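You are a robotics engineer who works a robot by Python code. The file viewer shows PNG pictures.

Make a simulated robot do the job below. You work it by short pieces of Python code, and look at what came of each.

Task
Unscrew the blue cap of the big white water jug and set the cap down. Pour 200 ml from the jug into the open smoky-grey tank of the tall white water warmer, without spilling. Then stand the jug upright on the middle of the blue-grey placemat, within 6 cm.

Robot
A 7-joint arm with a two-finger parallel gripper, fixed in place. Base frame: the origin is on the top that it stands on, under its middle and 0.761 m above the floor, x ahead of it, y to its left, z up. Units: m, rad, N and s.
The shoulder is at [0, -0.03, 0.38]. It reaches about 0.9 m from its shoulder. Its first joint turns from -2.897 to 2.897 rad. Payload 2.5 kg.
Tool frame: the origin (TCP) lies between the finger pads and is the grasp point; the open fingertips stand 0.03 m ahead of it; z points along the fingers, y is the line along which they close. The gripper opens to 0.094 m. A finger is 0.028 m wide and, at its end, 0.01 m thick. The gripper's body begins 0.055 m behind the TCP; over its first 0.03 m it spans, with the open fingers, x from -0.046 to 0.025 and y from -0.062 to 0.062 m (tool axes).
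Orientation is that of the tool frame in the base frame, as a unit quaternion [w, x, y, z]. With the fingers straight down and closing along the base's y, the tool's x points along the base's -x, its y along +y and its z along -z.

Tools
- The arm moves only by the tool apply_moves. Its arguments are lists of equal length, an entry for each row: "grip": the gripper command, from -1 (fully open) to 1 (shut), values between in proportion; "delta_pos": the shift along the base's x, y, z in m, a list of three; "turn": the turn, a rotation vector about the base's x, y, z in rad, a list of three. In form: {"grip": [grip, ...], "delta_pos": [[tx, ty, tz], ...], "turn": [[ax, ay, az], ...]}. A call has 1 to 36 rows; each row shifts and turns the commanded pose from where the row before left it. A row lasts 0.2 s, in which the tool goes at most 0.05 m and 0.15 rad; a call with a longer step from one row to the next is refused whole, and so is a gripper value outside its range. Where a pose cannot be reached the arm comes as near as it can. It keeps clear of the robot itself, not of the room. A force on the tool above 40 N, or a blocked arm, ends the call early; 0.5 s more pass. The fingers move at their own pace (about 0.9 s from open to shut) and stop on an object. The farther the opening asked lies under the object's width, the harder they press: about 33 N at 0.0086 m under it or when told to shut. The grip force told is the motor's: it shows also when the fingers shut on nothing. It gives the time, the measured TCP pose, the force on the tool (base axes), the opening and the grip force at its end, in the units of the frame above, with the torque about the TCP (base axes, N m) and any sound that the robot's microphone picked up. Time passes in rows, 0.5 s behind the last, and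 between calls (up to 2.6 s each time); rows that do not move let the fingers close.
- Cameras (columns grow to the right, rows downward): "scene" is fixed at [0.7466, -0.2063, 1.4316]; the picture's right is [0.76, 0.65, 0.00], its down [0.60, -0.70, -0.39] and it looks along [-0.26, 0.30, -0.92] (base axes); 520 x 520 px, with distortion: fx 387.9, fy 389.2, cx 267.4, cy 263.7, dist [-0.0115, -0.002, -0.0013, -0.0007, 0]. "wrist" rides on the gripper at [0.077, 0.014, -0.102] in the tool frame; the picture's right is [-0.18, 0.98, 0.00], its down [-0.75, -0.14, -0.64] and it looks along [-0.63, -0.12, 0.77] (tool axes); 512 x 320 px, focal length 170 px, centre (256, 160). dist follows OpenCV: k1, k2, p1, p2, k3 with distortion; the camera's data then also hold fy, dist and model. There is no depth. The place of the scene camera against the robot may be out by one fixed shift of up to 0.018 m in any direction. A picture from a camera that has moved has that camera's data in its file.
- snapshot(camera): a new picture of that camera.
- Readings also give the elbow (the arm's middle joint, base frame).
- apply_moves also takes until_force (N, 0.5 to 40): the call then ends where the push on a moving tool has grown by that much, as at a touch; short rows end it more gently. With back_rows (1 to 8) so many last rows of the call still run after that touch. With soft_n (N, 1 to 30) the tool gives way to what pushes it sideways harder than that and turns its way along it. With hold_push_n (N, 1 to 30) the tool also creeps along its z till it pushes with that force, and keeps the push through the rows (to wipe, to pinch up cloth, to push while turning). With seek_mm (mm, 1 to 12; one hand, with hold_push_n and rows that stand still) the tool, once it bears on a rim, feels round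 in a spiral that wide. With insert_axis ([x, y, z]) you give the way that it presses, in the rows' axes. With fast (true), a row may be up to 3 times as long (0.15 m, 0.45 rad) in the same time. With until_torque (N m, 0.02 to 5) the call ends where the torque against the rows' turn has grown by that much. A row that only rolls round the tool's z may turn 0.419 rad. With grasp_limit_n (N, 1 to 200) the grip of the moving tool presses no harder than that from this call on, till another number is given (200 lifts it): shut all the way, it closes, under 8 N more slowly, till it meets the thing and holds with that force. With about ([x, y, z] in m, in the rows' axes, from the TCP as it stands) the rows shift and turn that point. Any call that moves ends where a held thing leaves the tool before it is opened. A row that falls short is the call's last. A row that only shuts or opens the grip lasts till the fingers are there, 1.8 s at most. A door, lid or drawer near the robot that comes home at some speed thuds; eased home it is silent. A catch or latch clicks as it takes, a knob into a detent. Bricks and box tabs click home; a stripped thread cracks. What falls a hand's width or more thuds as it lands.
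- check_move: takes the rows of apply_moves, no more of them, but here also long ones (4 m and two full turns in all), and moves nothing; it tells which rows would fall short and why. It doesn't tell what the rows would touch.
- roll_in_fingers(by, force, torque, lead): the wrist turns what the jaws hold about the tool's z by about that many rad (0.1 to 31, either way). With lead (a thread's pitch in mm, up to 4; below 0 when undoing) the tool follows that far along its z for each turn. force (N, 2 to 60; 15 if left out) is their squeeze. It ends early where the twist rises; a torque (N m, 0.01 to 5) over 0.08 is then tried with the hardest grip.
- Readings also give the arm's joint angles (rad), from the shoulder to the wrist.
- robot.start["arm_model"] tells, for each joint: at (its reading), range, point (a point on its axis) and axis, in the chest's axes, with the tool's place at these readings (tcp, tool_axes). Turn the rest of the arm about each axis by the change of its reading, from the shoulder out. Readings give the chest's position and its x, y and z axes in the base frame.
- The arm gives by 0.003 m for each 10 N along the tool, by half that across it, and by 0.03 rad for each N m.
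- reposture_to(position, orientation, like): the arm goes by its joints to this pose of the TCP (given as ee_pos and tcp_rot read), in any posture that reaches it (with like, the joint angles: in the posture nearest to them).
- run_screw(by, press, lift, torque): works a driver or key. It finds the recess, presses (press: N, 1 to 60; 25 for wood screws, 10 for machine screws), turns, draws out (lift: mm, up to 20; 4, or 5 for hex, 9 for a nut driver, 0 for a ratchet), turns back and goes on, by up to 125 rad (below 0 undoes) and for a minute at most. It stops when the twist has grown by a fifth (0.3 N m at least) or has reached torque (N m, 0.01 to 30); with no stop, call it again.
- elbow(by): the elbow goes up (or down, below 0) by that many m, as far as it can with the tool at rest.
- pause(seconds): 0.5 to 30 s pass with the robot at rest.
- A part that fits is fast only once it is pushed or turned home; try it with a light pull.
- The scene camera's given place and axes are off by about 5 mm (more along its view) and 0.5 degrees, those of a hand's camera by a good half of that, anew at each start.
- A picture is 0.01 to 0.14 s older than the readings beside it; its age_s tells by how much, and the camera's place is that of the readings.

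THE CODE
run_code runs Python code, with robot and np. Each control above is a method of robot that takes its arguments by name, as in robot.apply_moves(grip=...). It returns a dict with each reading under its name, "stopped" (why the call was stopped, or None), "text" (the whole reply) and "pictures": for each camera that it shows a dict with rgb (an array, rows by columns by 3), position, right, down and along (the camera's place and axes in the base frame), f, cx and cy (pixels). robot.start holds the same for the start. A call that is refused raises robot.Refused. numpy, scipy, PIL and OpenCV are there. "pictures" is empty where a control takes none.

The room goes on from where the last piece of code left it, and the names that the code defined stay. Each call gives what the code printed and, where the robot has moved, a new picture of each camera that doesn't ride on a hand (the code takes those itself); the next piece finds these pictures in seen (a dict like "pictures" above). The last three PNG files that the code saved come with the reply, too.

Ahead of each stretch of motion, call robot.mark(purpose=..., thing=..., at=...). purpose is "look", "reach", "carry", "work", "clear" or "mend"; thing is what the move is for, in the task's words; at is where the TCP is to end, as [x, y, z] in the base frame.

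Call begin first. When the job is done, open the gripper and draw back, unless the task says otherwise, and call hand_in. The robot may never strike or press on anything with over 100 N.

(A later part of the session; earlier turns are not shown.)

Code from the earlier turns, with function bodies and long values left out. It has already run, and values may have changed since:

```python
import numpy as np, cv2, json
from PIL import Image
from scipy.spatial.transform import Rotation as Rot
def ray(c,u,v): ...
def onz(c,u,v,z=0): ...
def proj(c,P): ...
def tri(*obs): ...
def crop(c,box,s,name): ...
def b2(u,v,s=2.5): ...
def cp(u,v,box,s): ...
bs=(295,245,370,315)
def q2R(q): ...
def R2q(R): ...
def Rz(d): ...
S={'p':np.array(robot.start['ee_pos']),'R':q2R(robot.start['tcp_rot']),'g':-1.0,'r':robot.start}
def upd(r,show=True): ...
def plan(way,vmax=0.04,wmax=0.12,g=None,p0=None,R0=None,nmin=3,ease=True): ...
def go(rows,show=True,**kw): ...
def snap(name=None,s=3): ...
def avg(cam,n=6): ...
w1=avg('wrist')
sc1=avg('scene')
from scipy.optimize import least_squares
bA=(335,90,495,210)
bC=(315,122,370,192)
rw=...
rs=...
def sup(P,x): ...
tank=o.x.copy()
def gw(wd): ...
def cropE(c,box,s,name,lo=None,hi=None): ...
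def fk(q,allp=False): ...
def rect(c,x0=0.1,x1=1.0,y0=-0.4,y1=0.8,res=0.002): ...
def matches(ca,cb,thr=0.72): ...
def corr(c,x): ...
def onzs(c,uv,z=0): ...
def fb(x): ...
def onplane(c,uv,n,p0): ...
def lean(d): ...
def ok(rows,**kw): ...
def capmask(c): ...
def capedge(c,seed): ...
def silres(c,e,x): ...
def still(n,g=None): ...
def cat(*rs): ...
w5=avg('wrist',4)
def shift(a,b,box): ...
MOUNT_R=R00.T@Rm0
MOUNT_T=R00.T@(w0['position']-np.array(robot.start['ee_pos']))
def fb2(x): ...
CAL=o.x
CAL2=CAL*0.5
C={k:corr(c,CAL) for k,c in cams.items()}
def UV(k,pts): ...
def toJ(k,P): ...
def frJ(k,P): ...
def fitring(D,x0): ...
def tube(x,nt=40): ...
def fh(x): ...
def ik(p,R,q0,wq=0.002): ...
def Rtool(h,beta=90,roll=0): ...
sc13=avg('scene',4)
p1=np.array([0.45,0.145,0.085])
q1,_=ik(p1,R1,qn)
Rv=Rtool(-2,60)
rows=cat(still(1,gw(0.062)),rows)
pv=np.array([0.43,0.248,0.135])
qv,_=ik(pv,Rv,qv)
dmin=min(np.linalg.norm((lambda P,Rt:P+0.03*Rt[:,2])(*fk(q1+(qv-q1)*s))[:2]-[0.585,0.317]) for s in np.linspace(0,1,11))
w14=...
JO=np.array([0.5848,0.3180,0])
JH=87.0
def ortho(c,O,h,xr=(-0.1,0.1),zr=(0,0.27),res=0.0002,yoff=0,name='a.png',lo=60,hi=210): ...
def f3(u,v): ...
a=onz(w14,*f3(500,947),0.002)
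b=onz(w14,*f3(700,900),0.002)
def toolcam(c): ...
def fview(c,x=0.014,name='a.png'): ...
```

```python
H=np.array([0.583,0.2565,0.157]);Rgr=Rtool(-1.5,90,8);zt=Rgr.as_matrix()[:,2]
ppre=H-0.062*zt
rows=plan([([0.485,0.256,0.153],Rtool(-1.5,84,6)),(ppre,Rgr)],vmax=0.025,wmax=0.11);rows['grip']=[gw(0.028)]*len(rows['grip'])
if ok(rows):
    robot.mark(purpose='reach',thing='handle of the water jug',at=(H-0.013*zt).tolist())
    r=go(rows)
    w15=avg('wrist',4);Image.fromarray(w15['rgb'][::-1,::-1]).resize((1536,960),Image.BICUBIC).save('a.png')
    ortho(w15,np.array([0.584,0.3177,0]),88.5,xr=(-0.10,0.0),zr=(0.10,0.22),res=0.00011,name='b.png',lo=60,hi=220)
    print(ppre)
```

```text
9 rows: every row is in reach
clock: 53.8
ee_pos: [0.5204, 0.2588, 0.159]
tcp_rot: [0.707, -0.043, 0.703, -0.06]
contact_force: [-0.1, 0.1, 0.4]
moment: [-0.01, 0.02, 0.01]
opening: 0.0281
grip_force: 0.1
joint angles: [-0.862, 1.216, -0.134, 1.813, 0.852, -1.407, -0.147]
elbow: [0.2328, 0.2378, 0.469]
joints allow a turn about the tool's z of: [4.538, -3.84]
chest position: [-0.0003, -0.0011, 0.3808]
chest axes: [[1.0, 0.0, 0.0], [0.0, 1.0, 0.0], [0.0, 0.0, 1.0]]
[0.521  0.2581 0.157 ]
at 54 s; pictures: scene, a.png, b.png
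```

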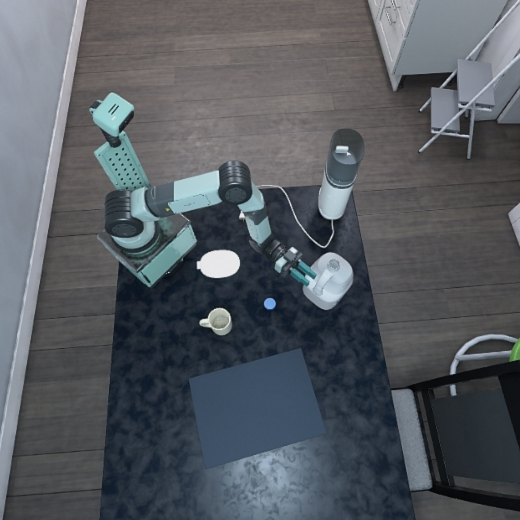

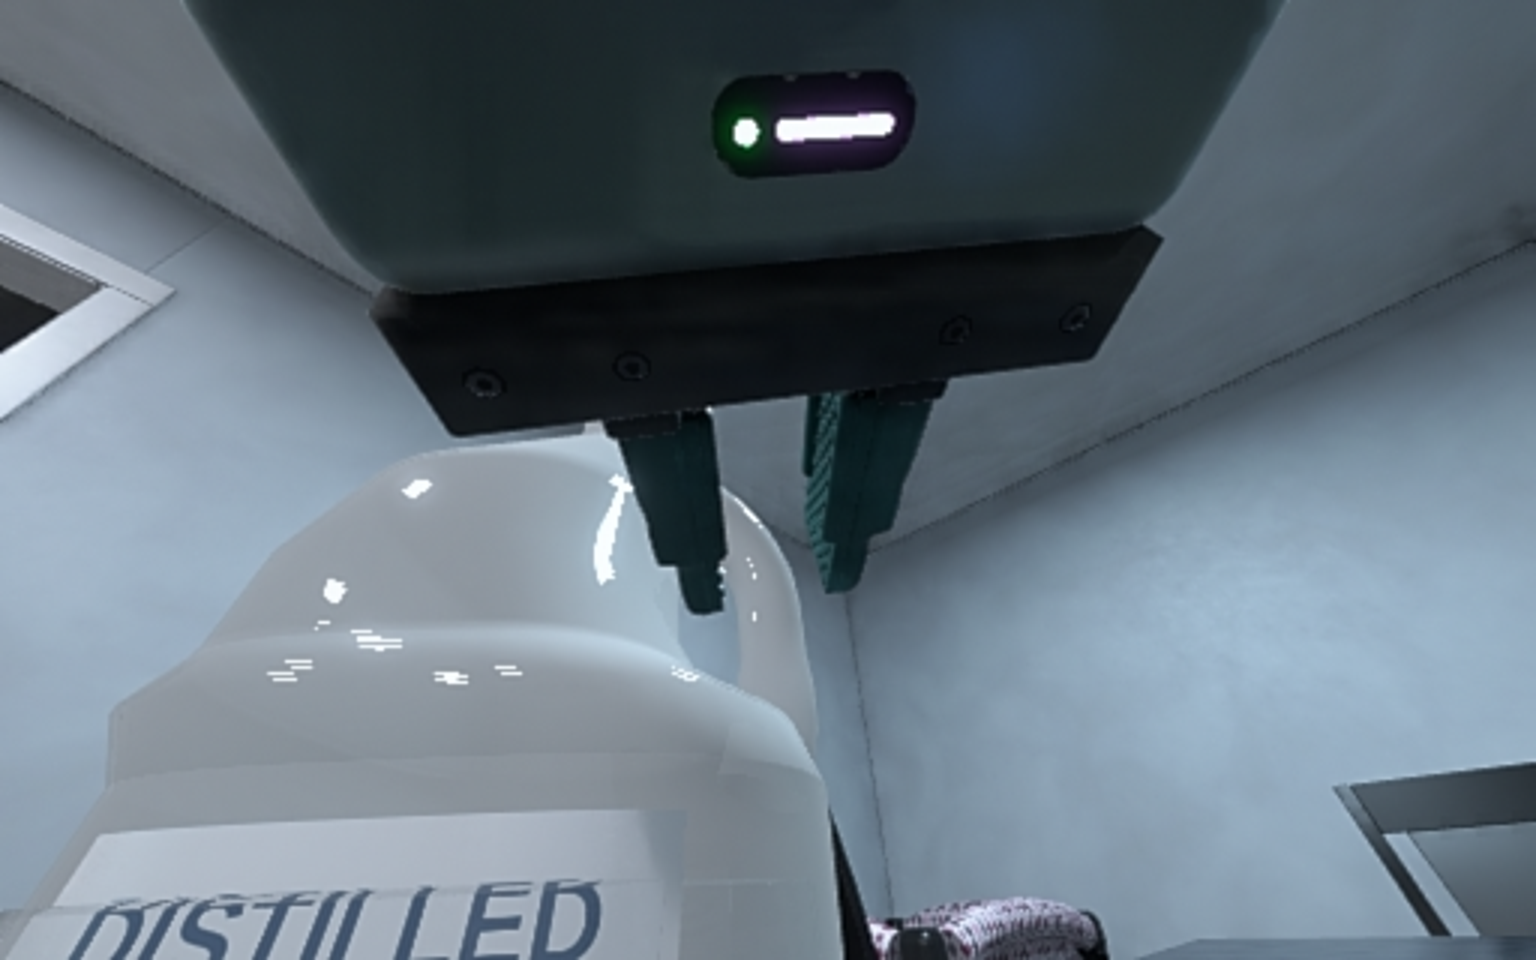

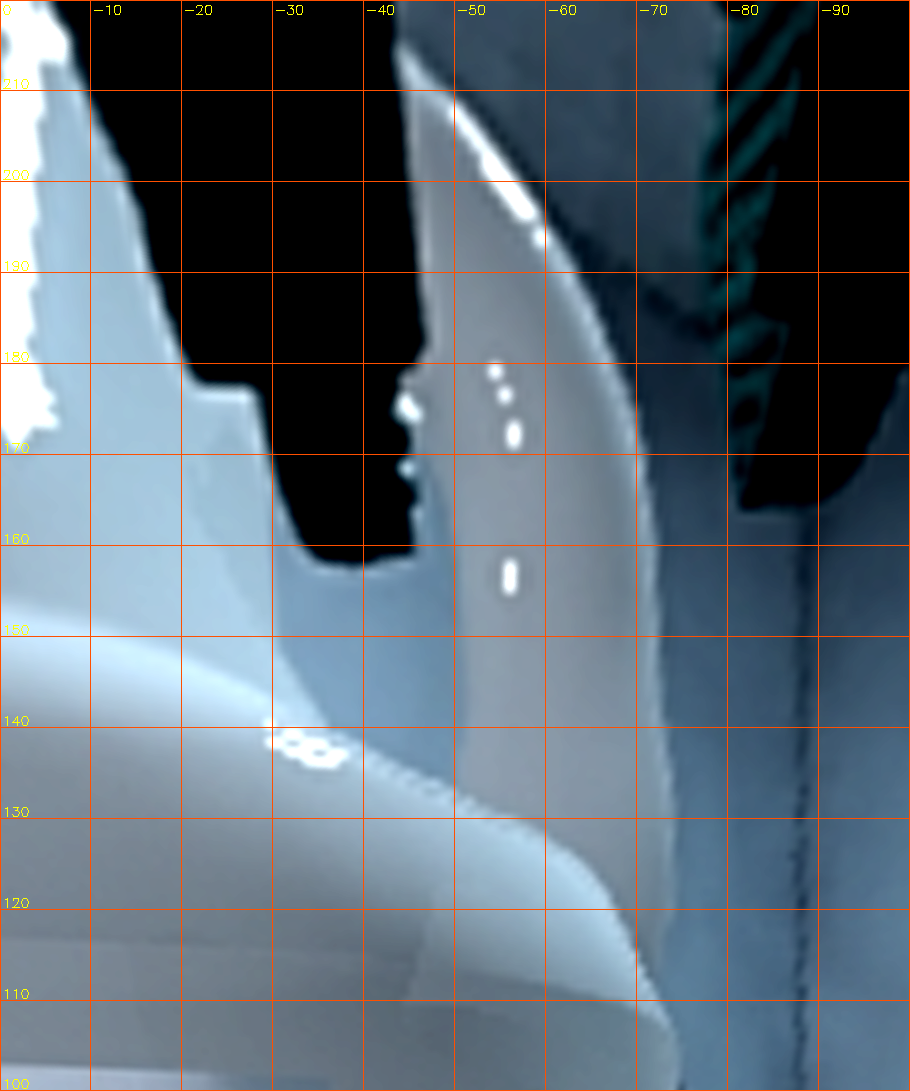

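```python
d=0.050*zt+np.array([0,0,-0.0018]);k=np.array([.12,.16,.16,.16,.14,.12,.09,.05])
rows=dict(grip=[gw(0.028)]*len(k),delta_pos=[(d*x).tolist() for x in k],turn=[[0,0,0]]*len(k))
if ok(rows):
    r=go(rows,until_force=3)
    w16=avg('wrist',4);Image.fromarray(w16['rgb'][::-1,::-1]).resize((1536,960),Image.BICUBIC).save('a.png')
    s=avg('scene',3);crop(s,(270,235,370,320),12,'b.png')
```

```text
8 rows: every row is in reach
clock: 56.3
ee_pos: [0.5707, 0.2556, 0.1551]
tcp_rot: [0.707, -0.042, 0.704, -0.059]
contact_force: [1.5, 0.3, 0.4]
moment: [0.03, 0.01, -0.02]
opening: 0.0281
grip_force: 0.2
joint angles: [-0.803, 1.255, -0.168, 1.672, 0.801, -1.311, -0.187]
elbow: [0.2558, 0.2236, 0.4623]
joints allow a turn about the tool's z of: [4.538, -3.665]
chest position: [-0.0003, -0.0011, 0.3808]
chest axes: [[1.0, 0.0, 0.0], [0.0, 1.0, 0.0], [0.0, 0.0, 1.0]]
at 56 s; pictures: scene, a.png, b.png
```

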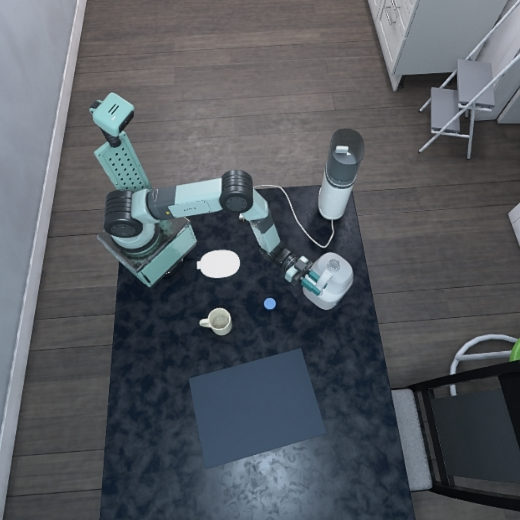

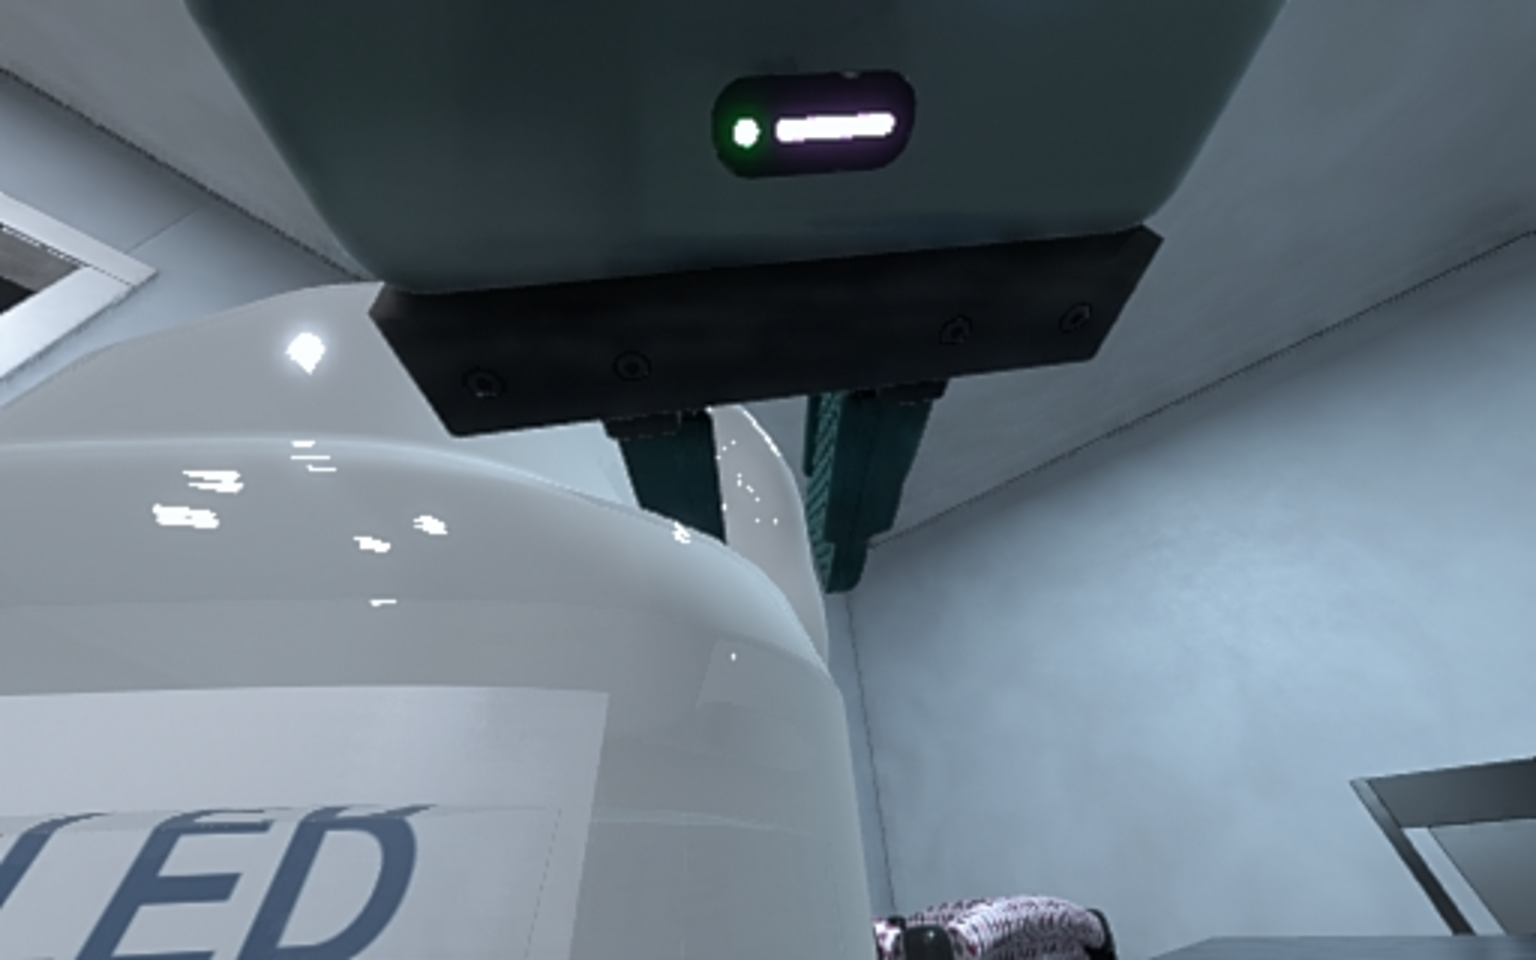

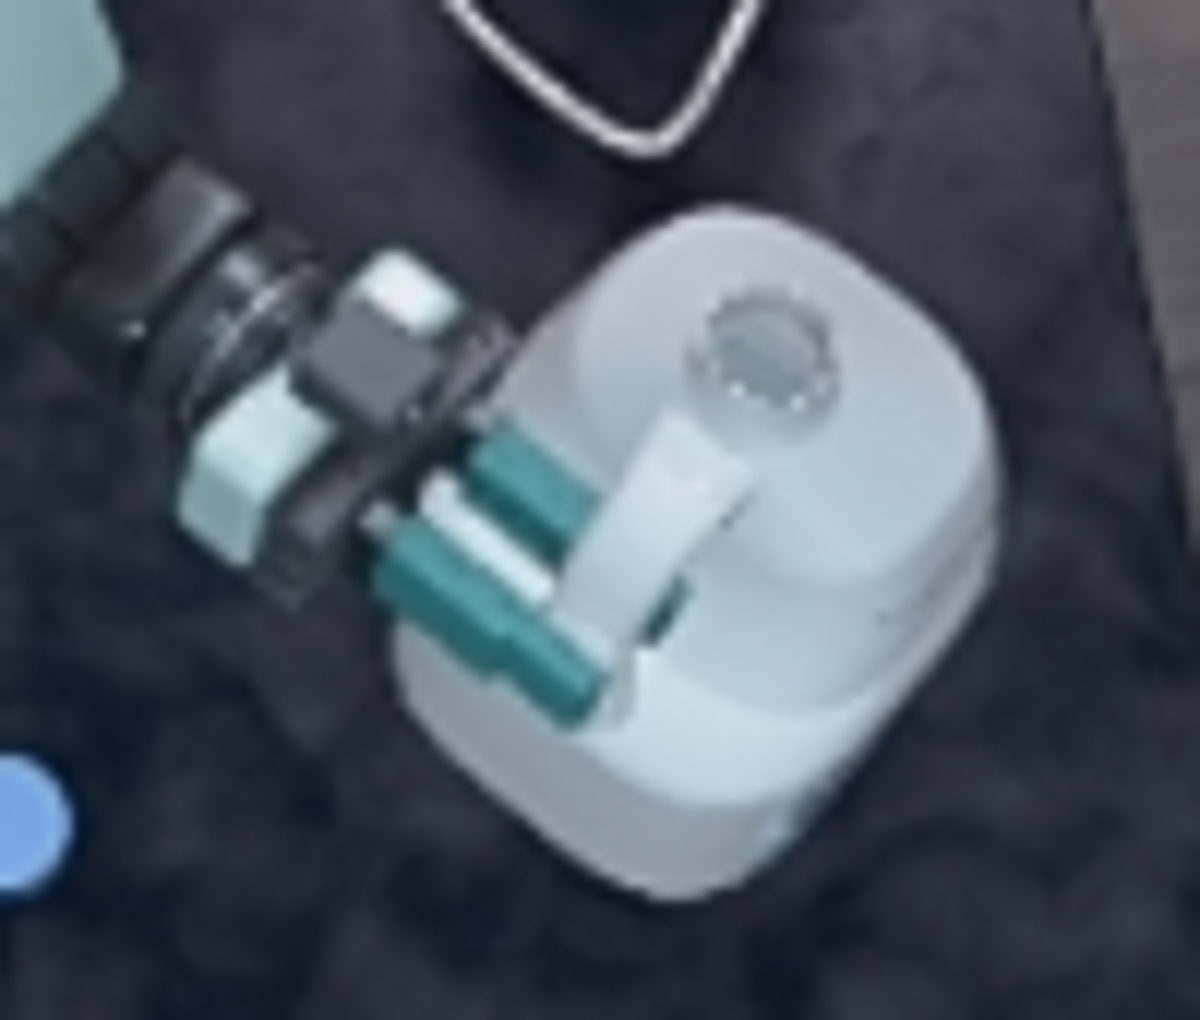

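```python
r=go(dict(grip=[gw(0.028)]*2,delta_pos=[(0.002*zt).tolist()]*2,turn=[[0,0,0]]*2),until_force=3)
r=go(cat(still(1,1.0),still(2,1.0)))
w17=avg('wrist',3);Image.fromarray(w17['rgb'][::-1,::-1]).resize((1536,960),Image.BICUBIC).save('a.png')
sc17=avg('scene',3);crop(sc17,(270,235,370,320),12,'b.png')
```

```text
clock: 57.3
ee_pos: [0.5709, 0.2564, 0.1556]
tcp_rot: [0.706, -0.041, 0.704, -0.06]
contact_force: [0.7, -0.3, -0.3]
moment: [0.06, 0.0, 0.03]
opening: 0.0276
grip_force: 0.1
joint angles: [-0.803, 1.255, -0.168, 1.669, 0.799, -1.307, -0.188]
elbow: [0.2558, 0.2236, 0.4623]
joints allow a turn about the tool's z of: [4.538, -3.665]
chest position: [-0.0003, -0.0011, 0.3808]
chest axes: [[1.0, 0.0, 0.0], [0.0, 1.0, 0.0], [0.0, 0.0, 1.0]]
stopped in row 2: the force on the tool changed by as much as was asked; the commanded pose now lies on the row's line, as far along as the tool got
clock: 58.2
ee_pos: [0.5708, 0.2573, 0.1555]
tcp_rot: [0.706, -0.04, 0.704, -0.059]
contact_force: [0.2, 2.7, 0.6]
mean force: [0.14, 1.59, 0.08]
moment: [0.18, 0.02, 0.07]
opening: 0.0243
grip_force: 33.6
joint angles: [-0.801, 1.253, -0.166, 1.669, 0.798, -1.307, -0.185]
elbow: [0.2558, 0.2236, 0.4623]
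joints allow a turn about the tool's z of: [4.538, -3.665]
chest position: [-0.0003, -0.0011, 0.3808]
chest axes: [[1.0, 0.0, 0.0], [0.0, 1.0, 0.0], [0.0, 0.0, 1.0]]
at 58 s; pictures: scene, a.png, b.png
```

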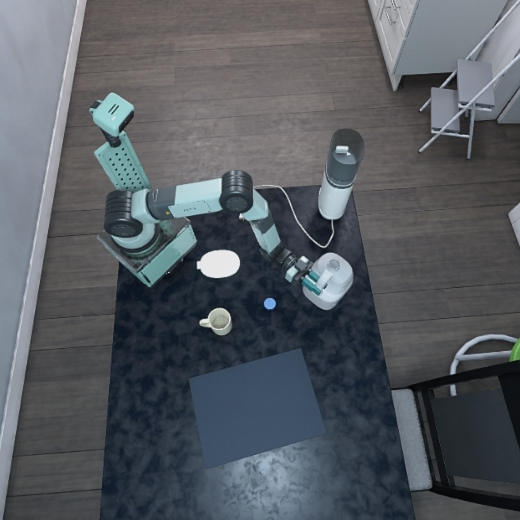

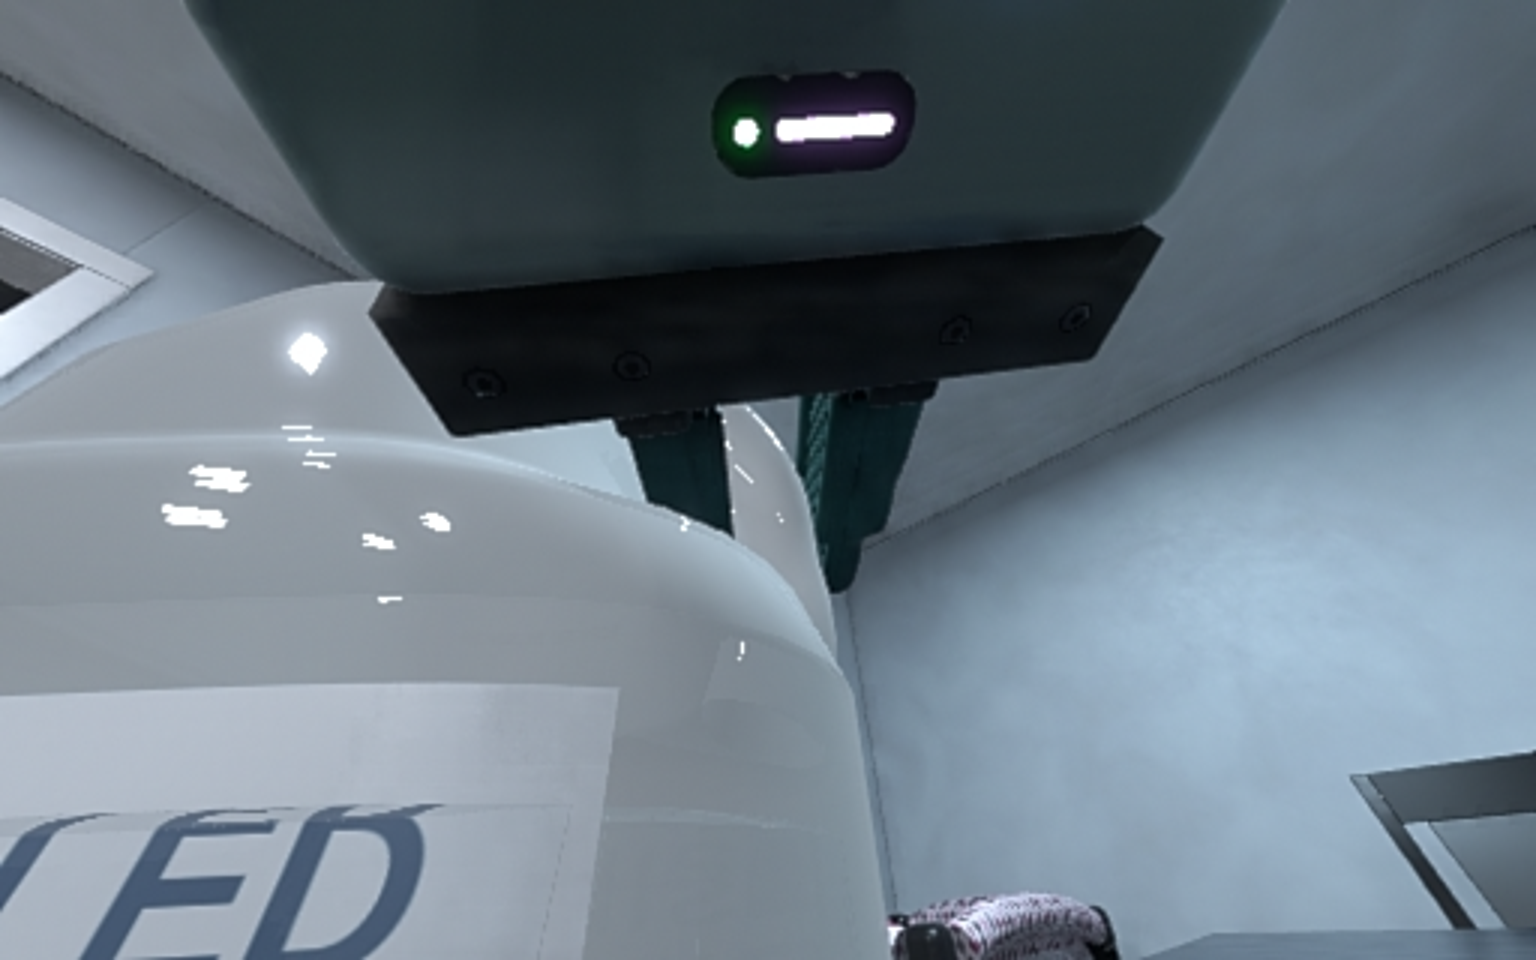

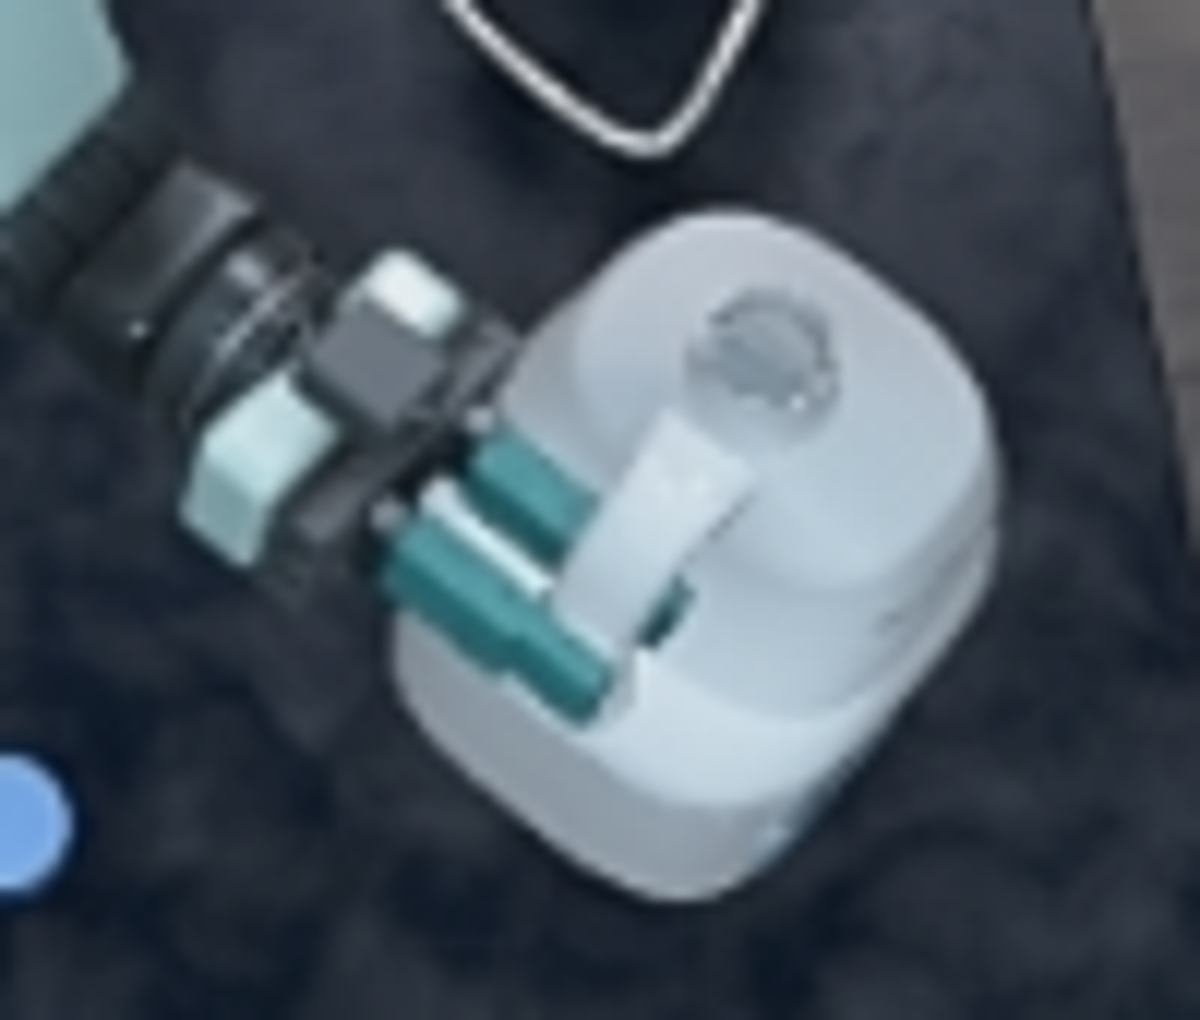

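```python
PROF=np.array([[0,-.066,.066,.062,3.2],[.01,-.074,.074,.070,3.2],[.095,-.074,.074,.070,3.2],[.105,-.070,.076,.072,3.2],[.122,-.046,.073,.068,3],[.146,-.031,.073,.064,2.9],[.175,-.026,.070,.058,2.6],[.2,-.023,.043,.037,2.3],[.222,-.021,.021,.021,2],[.254,-.019,.019,.019,2]])
gx,gy,gz=np.meshgrid(np.arange(-.078,.078,.002)+.001,np.arange(-.074,.074,.002)+.001,np.arange(0,.254,.002)+.001,indexing='ij')
bk,fr,bb,nn=[np.interp(gz,PROF[:,0],PROF[:,i]) for i in (1,2,3,4)]
ins=(np.abs((gx-(bk+fr)/2)/((fr-bk)/2-.001))**nn+np.abs(gy/(bb-.001))**nn)<1
VOX=np.stack([gx[ins],gy[ins],gz[ins]],1);print('volume',len(VOX)*8e-6)
LIP=np.array([0.018,0,0.254])
def upv(th): return np.array([-np.sin(np.radians(th)),0,np.cos(np.radians(th))])
def capac(th): return ((VOX-LIP)@upv(th)<0).sum()*8e-3
def com(th,ml): h=VOX@upv(th);i=np.argpartition(h,int(ml/8e-3))[:int(ml/8e-3)];return VOX[i].mean(0)
for th in (0,20,30,40,50,60,70,74,76,78,80,82,84,86):
    c=(com(th,1470)*1.47+np.array([0,0,.1])*.1)/1.57;t=np.radians(th);d=c-[-.061,0,.1555]
    print(th,round(capac(th)),c,'torque',round(15.4*(d[0]*np.cos(t)+d[2]*np.sin(t)),2))
# jug in tool
JO=np.array([0.584,0.3177,0]);JH=88.5
def Rjug(h,th): return Rz(h)*Rot.from_euler('y',th,degrees=True)
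R_jt=Rjug(JH,0).inv()*S['R'];p_jt=Rjug(JH,0).inv().apply(S['p']-JO);print(p_jt,R_jt.as_matrix())
def tool_for(pt_j,P,h,th):
    Rj=Rjug(h,th);return np.array(P)+Rj.apply(p_jt-pt_j),Rj*R_jt
def jug_pts(pts,p=None,R=None):
    p=S['p'] if p is None else p;R=S['R'] if R is None else R
    return p+(R*R_jt.inv()).apply(np.array(pts)-p_jt)
EDGE=np.array([0.066,0,0]);E0=jug_pts(EDGE)
way=[tool_for(EDGE,E0+[0,-dy,dz],JH,th) for th,dy,dz in [(6,0,0.001),(13,0,0.002),(20,0.003,0.008),(27,0.012,0.025),(32,0.02,0.05)]]
print([a for a,b in way])
rows=cat(plan(way,vmax=0.015,wmax=0.06),still(3))
if ok(rows):
    robot.mark(purpose='carry',thing='water jug, to the tank of the water warmer',at=[0.44,0.526,0.485])
    r=go(rows);CMD=way[-1]
    w18=avg('wrist',2);Image.fromarray(w18['rgb'][::-1,::-1]).resize((1536,960),Image.BICUBIC).save('a.png')
```

```text
volume 2.9778879999999996
0 2978 [-0.     -0.      0.0458] torque 0.94
20 2971 [ 0.0064 -0.      0.047 ] torque 0.4
30 2967 [0.0102 0.     0.0487] torque 0.13
40 2961 [0.0147 0.     0.0519] torque -0.13
50 2953 [0.0204 0.     0.0577] torque -0.35
60 2936 [ 0.0263 -0.      0.0662] torque -0.52
70 2631 [ 0.0306 -0.      0.0752] torque -0.68
74 2354 [ 0.0318 -0.      0.0789] torque -0.74
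76 2209 [0.0323 0.     0.081 ] torque -0.77
78 2057 [0.0327 0.     0.0828] torque -0.79
80 1909 [0.0331 0.     0.0848] torque -0.82
82 1763 [0.0334 0.     0.0868] torque -0.85
84 1618 [0.0337 0.     0.0888] torque -0.87
86 1473 [ 0.0339 -0.      0.0909] torque -0.89
[-0.0607  0.0116  0.1555] [[-0.1397  0.9902 -0.0004]
 [-0.0046 -0.0011 -1.    ]
 [-0.9902 -0.1397  0.0047]]
[array([0.5712, 0.2742, 0.1689]), array([0.5718, 0.2955, 0.182 ]), array([0.5724, 0.3151, 0.1975]), array([0.573 , 0.3297, 0.2211]), array([0.5735, 0.3389, 0.249 ])]
16 rows: every row is in reach
clock: 61.7
ee_pos: [0.5729, 0.3386, 0.2496]
tcp_rot: [0.661, -0.234, 0.666, -0.253]
contact_force: [-1.1, 0.2, -14.6]
mean force: [-0.06, -0.31, -15.64]
moment: [-0.07, 0.19, 0.01]
opening: 0.0243
grip_force: 32.8
joint angles: [-0.965, 1.103, -0.251, 1.573, 0.993, -1.11, -0.962]
elbow: [0.2029, 0.2455, 0.5117]
joints allow a turn about the tool's z of: [5.411, -2.269]
chest position: [-0.0002, -0.0011, 0.3808]
chest axes: [[1.0, 0.0, -0.0003], [0.0, 1.0, -0.0002], [0.0003, 0.0002, 1.0]]
at 62 s; pictures: scene, a.png
```

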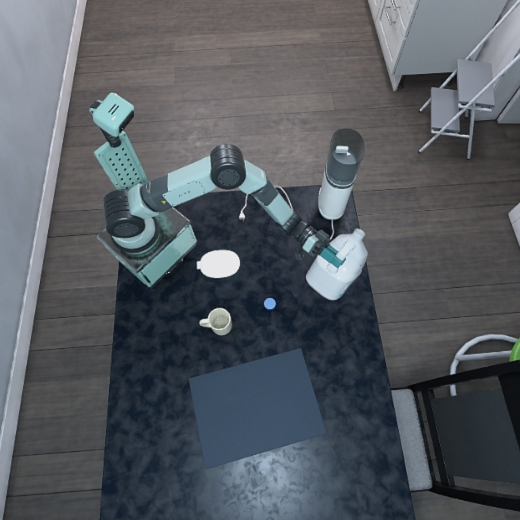

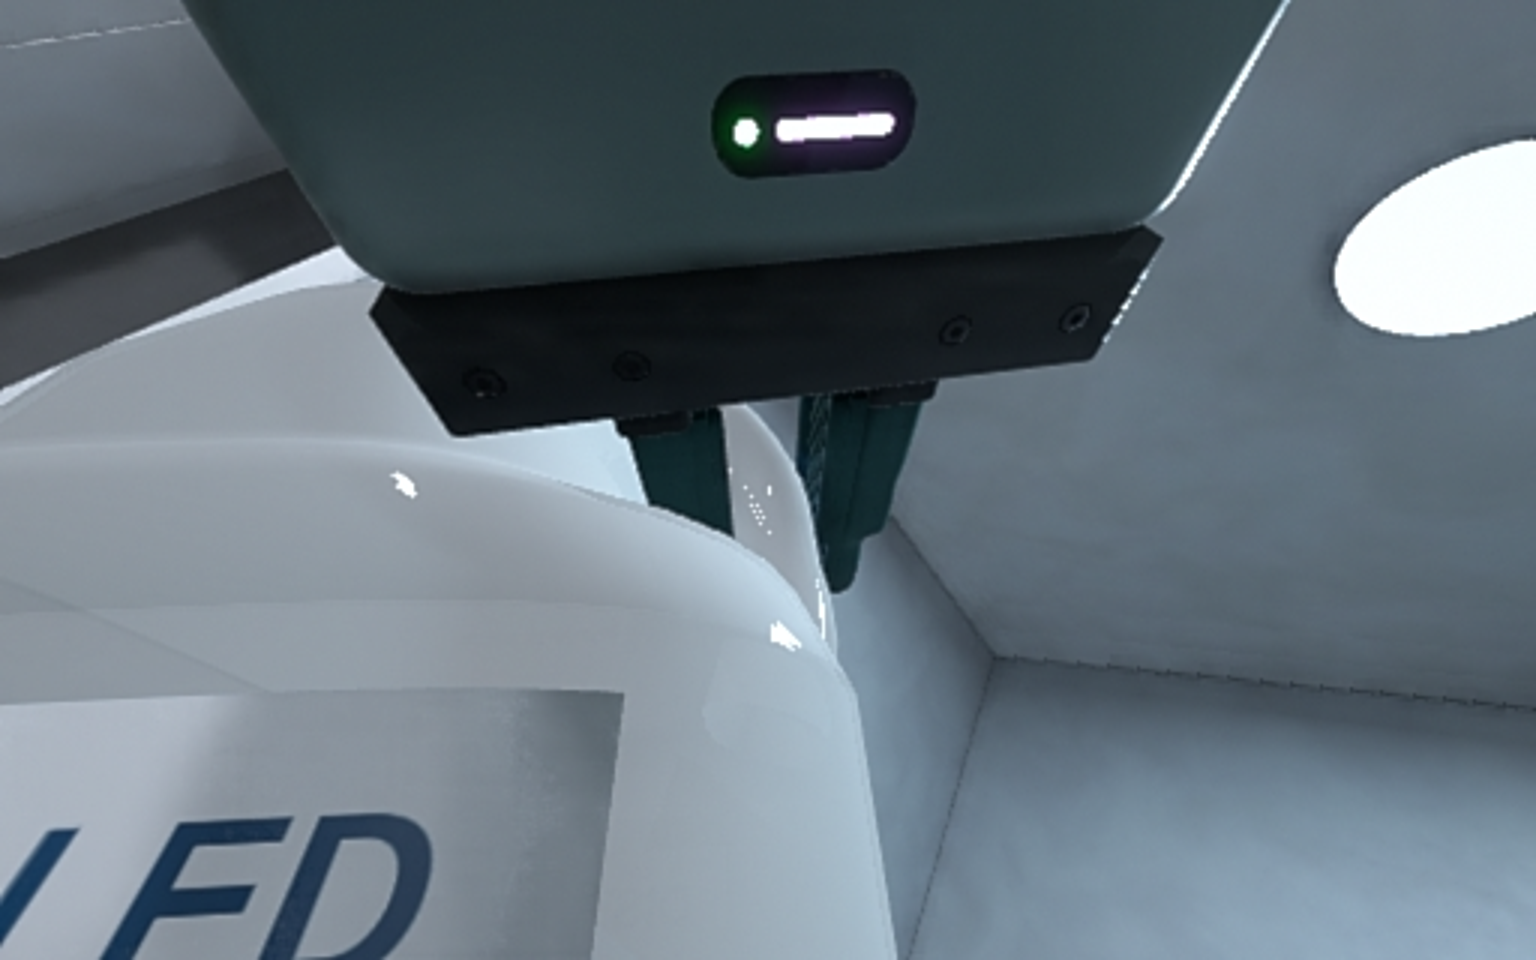

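```python
for nm,cal in (('cal',CAL),('half',CAL2)):
    a_,b_=corr(w1,cal),corr(sc1,cal)
    def f(x):
        A=np.array([onz(a_,*cp(u,v,bA,9),x[2]) for u,v in rw]);B=np.array([onz(b_,*cp(u,v,bC,18),x[2]) for u,v in rs])
        return np.r_[sup(A,x),sup(B,x)]
    o=least_squares(f,tank);print(nm,o.x,np.degrees(o.x[5]),np.abs(o.fun).max())
    if nm=='cal': TK=o.x.copy()
from scipy.ndimage import binary_erosion
sf=ins&~binary_erosion(ins);SURF=np.stack([gx[sf],gy[sf],gz[sf]],1)[::2]
GR=np.array([[x,y,z] for x in (-.046,0,.025) for y in (-.062,0,.062) for z in (-.055,-.085,-.12)]+[[.11,y,z] for y in(-.02,.04) for z in(-.085,-.13)])
def clear(p,R):
    P=np.r_[jug_pts(SURF,p,R),p+R.apply(GR)];h=np.maximum(sup(P,TK),0);v=np.maximum(P[:,2]-TK[2],0);return np.hypot(h,v).min()-0.002
PH=127.;fw=np.array([np.cos(np.radians(PH)),np.sin(np.radians(PH)),0]);TC=np.r_[TK[:2],0]
for th in (70,74,80,85,88,92,95):
    print(th,[(b,dz,round(clear(*tool_for(LIP,TC-b*fw+[0,0,TK[2]+dz],PH,th)),3)) for b,dz in [(.02,.045),(.025,.045),(.03,.04),(.025,.06),(.035,.06)]])
print(jug_pts(LIP))
def walk(rows,p0,R0):
    p=np.array(p0,float);R=R0;out=[]
    for d,t in zip(rows['delta_pos'],rows['turn']):
        p=p+d;R=Rot.from_rotvec(t)*R;out.append((p,R))
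    return out
way=[tool_for(LIP,P,h,th) for P,h,th in [([0.565,0.48,0.39],97,38),([0.48,0.545,0.465],114,54),(TC-0.036*fw+[0,0,TK[2]+0.068],PH,74)]]
rows=plan(way,vmax=0.022,wmax=0.065,p0=CMD[0],R0=CMD[1])
print([round(clear(p,R),3) for p,R in walk(rows,*CMD)]);print(way[-1][0]);ok(rows)
```

```text
cal [0.3731 0.6493 0.3726 0.0776 0.0577 2.2347 2.3092] 128.03717820999822 0.00416263825882532
half [0.3737 0.6507 0.37   0.0778 0.0578 2.2266 2.3101] 127.57751791017087 0.002636094958922752
70 [(0.02, 0.045, np.float64(-0.002)), (0.025, 0.045, np.float64(-0.002)), (0.03, 0.04, np.float64(-0.002)), (0.025, 0.06, np.float64(-0.002)), (0.035, 0.06, np.float64(0.006))]
74 [(0.02, 0.045, np.float64(-0.002)), (0.025, 0.045, np.float64(-0.002)), (0.03, 0.04, np.float64(-0.002)), (0.025, 0.06, np.float64(0.002)), (0.035, 0.06, np.float64(0.011))]
80 [(0.02, 0.045, np.float64(-0.002)), (0.025, 0.045, np.float64(0.002)), (0.03, 0.04, np.float64(0.003)), (0.025, 0.06, np.float64(0.01)), (0.035, 0.06, np.float64(0.019))]
85 [(0.02, 0.045, np.float64(0.004)), (0.025, 0.045, np.float64(0.008)), (0.03, 0.04, np.float64(0.008)), (0.025, 0.06, np.float64(0.017)), (0.035, 0.06, np.float64(0.025))]
88 [(0.02, 0.045, np.float64(0.008)), (0.025, 0.045, np.float64(0.011)), (0.03, 0.04, np.float64(0.012)), (0.025, 0.06, np.float64(0.022)), (0.035, 0.06, np.float64(0.029))]
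92 [(0.02, 0.045, np.float64(0.013)), (0.025, 0.045, np.float64(0.016)), (0.03, 0.04, np.float64(0.016)), (0.025, 0.06, np.float64(0.027)), (0.035, 0.06, np.float64(0.034))]
95 [(0.02, 0.045, np.float64(0.017)), (0.025, 0.045, np.float64(0.02)), (0.03, 0.04, np.float64(0.019)), (0.025, 0.06, np.float64(0.031)), (0.035, 0.06, np.float64(0.038))]
[0.5881 0.4574 0.2908]
[np.float64(0.166), np.float64(0.167), np.float64(0.168), np.float64(0.168), np.float64(0.167), np.float64(0.165), np.float64(0.164), np.float64(0.161), np.float64(0.154), np.float64(0.145), np.float64(0.134), np.float64(0.123), np.float64(0.111), np.float64(0.101), np.float64(0.091), np.float64(0.081), np.float64(0.07), np.float64(0.059), np.float64(0.047), np.float64(0.035), np.float64(0.025), np.float64(0.019), np.float64(0.016)]
[0.4555 0.5206 0.4891]
23 rows: every row is in reach
at 62 s; pictures: scene
```

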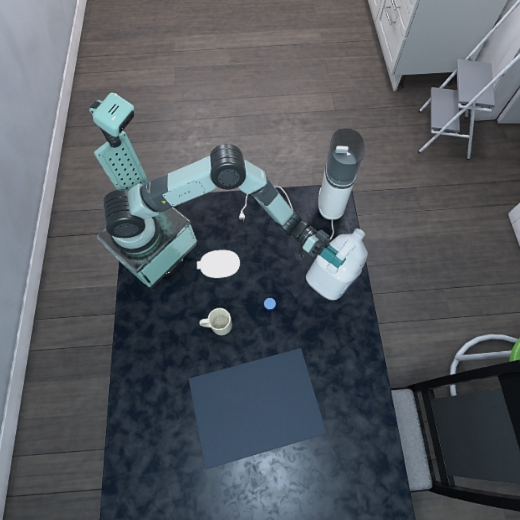

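```python
way=[tool_for(LIP,P,h,th) for P,h,th in [([0.565,0.48,0.39],97,38),([0.48,0.545,0.47],114,54),(TC-0.040*fw+[0,0,TK[2]+0.082],PH,72)]]
rows=plan(way,vmax=0.022,wmax=0.062,p0=CMD[0],R0=CMD[1])
mc=min(clear(p,R) for p,R in walk(rows,*CMD));print(mc)
def tilt():
    zj=(S['R']*R_jt.inv()).apply([0,0,1]);return np.degrees(np.arccos(zj[2]))
if mc>0.02 and ok(rows):
    robot.mark(purpose='carry',thing='water jug, to the tank of the water warmer',at=way[-1][0].tolist())
    r=go(rows);CMD=way[-1]
    r=upd(robot.pause(seconds=3));print(list(r.keys()),tilt(),jug_pts(LIP))
    w19=avg('wrist',3);Image.fromarray(w19['rgb'][::-1,::-1]).resize((1536,960),Image.BICUBIC).save('a.png')
    sc19=avg('scene',3);crop(sc19,(290,115,400,240),10,'b.png')
```

```text
0.022892564313618975
23 rows: every row is in reach
clock: 67.5
ee_pos: [0.4583, 0.5153, 0.5005]
tcp_rot: [0.658, -0.604, 0.367, -0.259]
contact_force: [0.2, 0.6, -15.4]
moment: [0.42, 0.55, 0.02]
opening: 0.0243
grip_force: 32.7
joint angles: [-1.218, 0.609, -0.372, 1.632, 0.435, -0.632, -1.541]
elbow: [0.0958, 0.1876, 0.6627]
joints allow a turn about the tool's z of: [6.283, -4.363]
chest position: [-0.0002, -0.001, 0.3808]
chest axes: [[1.0, 0.0, -0.0003], [0.0, 1.0, -0.0003], [0.0003, 0.0003, 1.0]]
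clock: 70.5
ee_pos: [0.4583, 0.5153, 0.5004]
tcp_rot: [0.658, -0.604, 0.367, -0.26]
contact_force: [-0.4, -0.1, -15.0]
mean force: [0.06, 0.06, -15.49]
moment: [0.42, 0.53, 0.0]
opening: 0.0243
grip_force: 32.9
joint angles: [-1.218, 0.611, -0.372, 1.632, 0.435, -0.634, -1.543]
elbow: [0.0958, 0.1876, 0.6627]
chest position: [-0.0002, -0.001, 0.3808]
chest axes: [[1.0, 0.0, -0.0003], [0.0, 1.0, -0.0002], [0.0003, 0.0002, 1.0]]
['stopped', 'text', 'clock', 'ee_pos', 'tcp_rot', 'contact_force', 'mean force', 'moment', 'opening', 'grip_force', 'joint angles', 'elbow', 'chest position', 'chest axes', 'pictures'] 72.24816194260174 [0.3968 0.6165 0.4554]
at 70 s; pictures: scene, a.png, b.png
```

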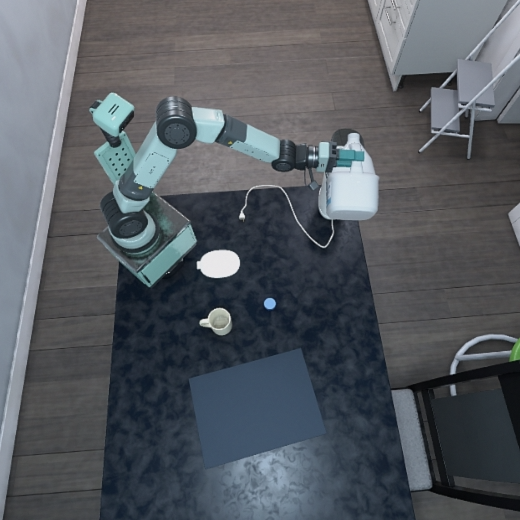

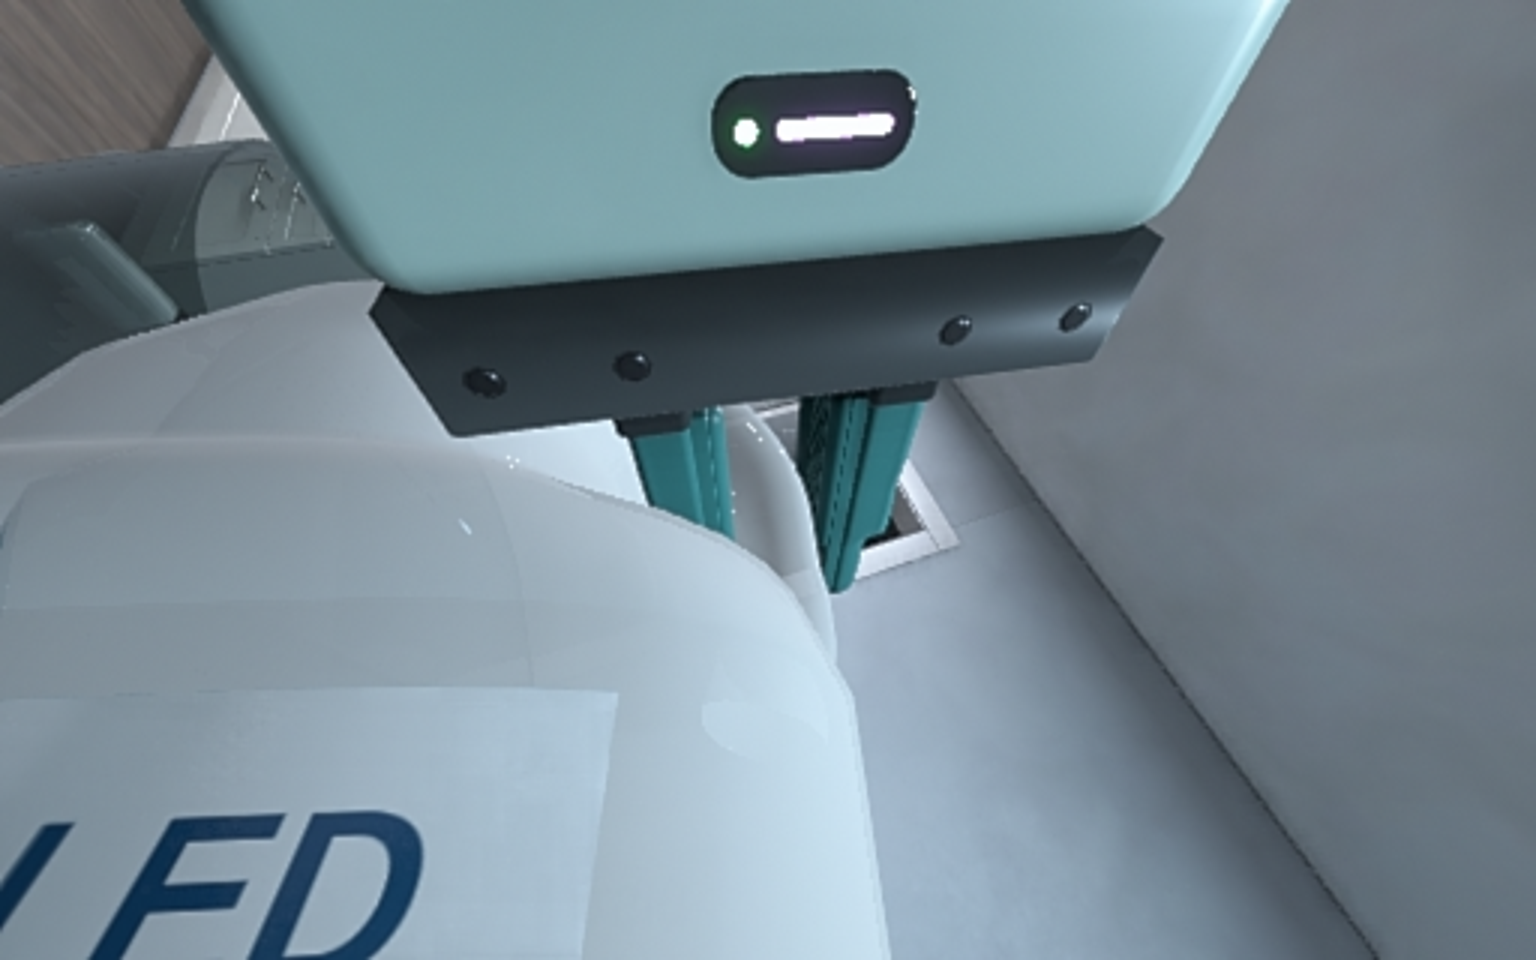

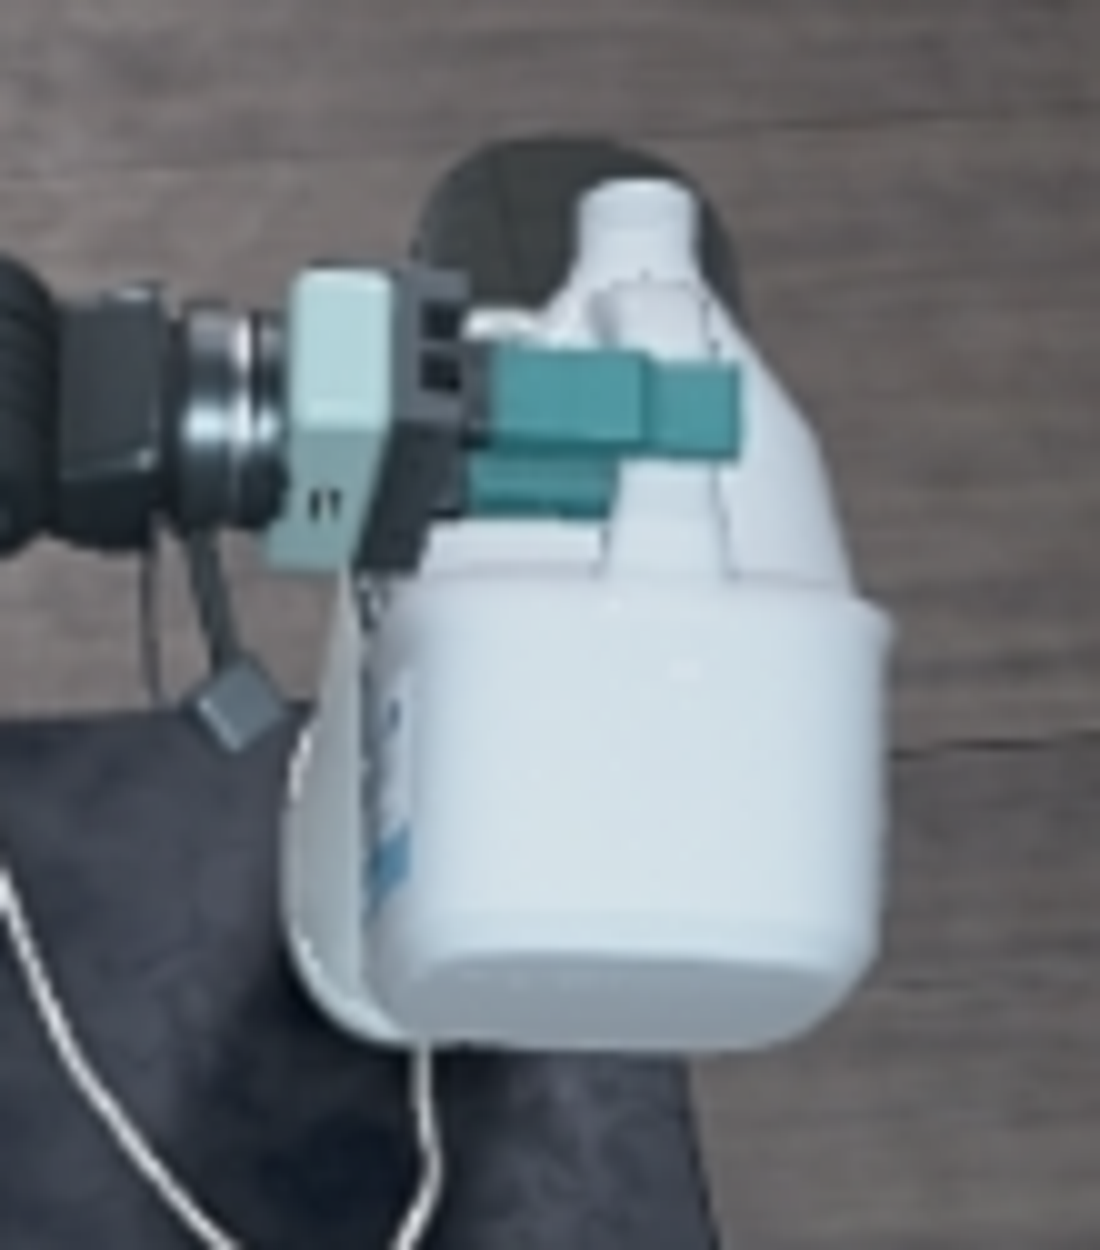

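```python
W0=[-15.49]
t=np.linspace(0,2*np.pi,60)
def rimpts(T,z=None):
    c,s=np.cos(t),np.sin(t);u=T[3]*np.sign(c)*np.abs(c)**(2/T[6]);v=T[4]*np.sign(s)*np.abs(s)**(2/T[6])
    return np.c_[T[0]+u*np.cos(T[5])-v*np.sin(T[5]),T[1]+u*np.sin(T[5])+v*np.cos(T[5]),0*u+(T[2] if z is None else z)]
def overlay(c,box,s,name,curves,gain=1):
    im=np.array(Image.fromarray(np.clip(c['rgb']*float(gain),0,255).astype(np.uint8)).crop(box).resize(((box[2]-box[0])*s,(box[3]-box[1])*s),Image.BICUBIC))
    for P,col in curves:
        uv=(proj(c,P)-box[:2]+.5)*s-.5;cv2.polylines(im,[uv.round().astype(np.int32)],False,col,1)
    Image.fromarray(im).save(name)
mouth=np.c_[.02*np.cos(t),.02*np.sin(t),0*t+.254];L=jug_pts(LIP)
cur=[(rimpts(TK),(255,0,0)),(jug_pts(mouth),(0,200,0)),(np.array([L,[L[0],L[1],TK[2]]]),(255,255,0))]
overlay(corr(sc19,CAL),(320,120,385,185),16,'a.png',cur)
overlay(corr(w19,CAL*0.5),(350,170,512,310),8,'b.png',cur,1.4)
g=w19['rgb'].astype(float)[::-1,::-1];Image.fromarray((np.clip((g[120:320,0:300]-110)/90,0,1)*255).astype(np.uint8)).resize((1500,1000),Image.BICUBIC).save('c.png')
```

```text
at 70 s; pictures: a.png, b.png, c.png
```

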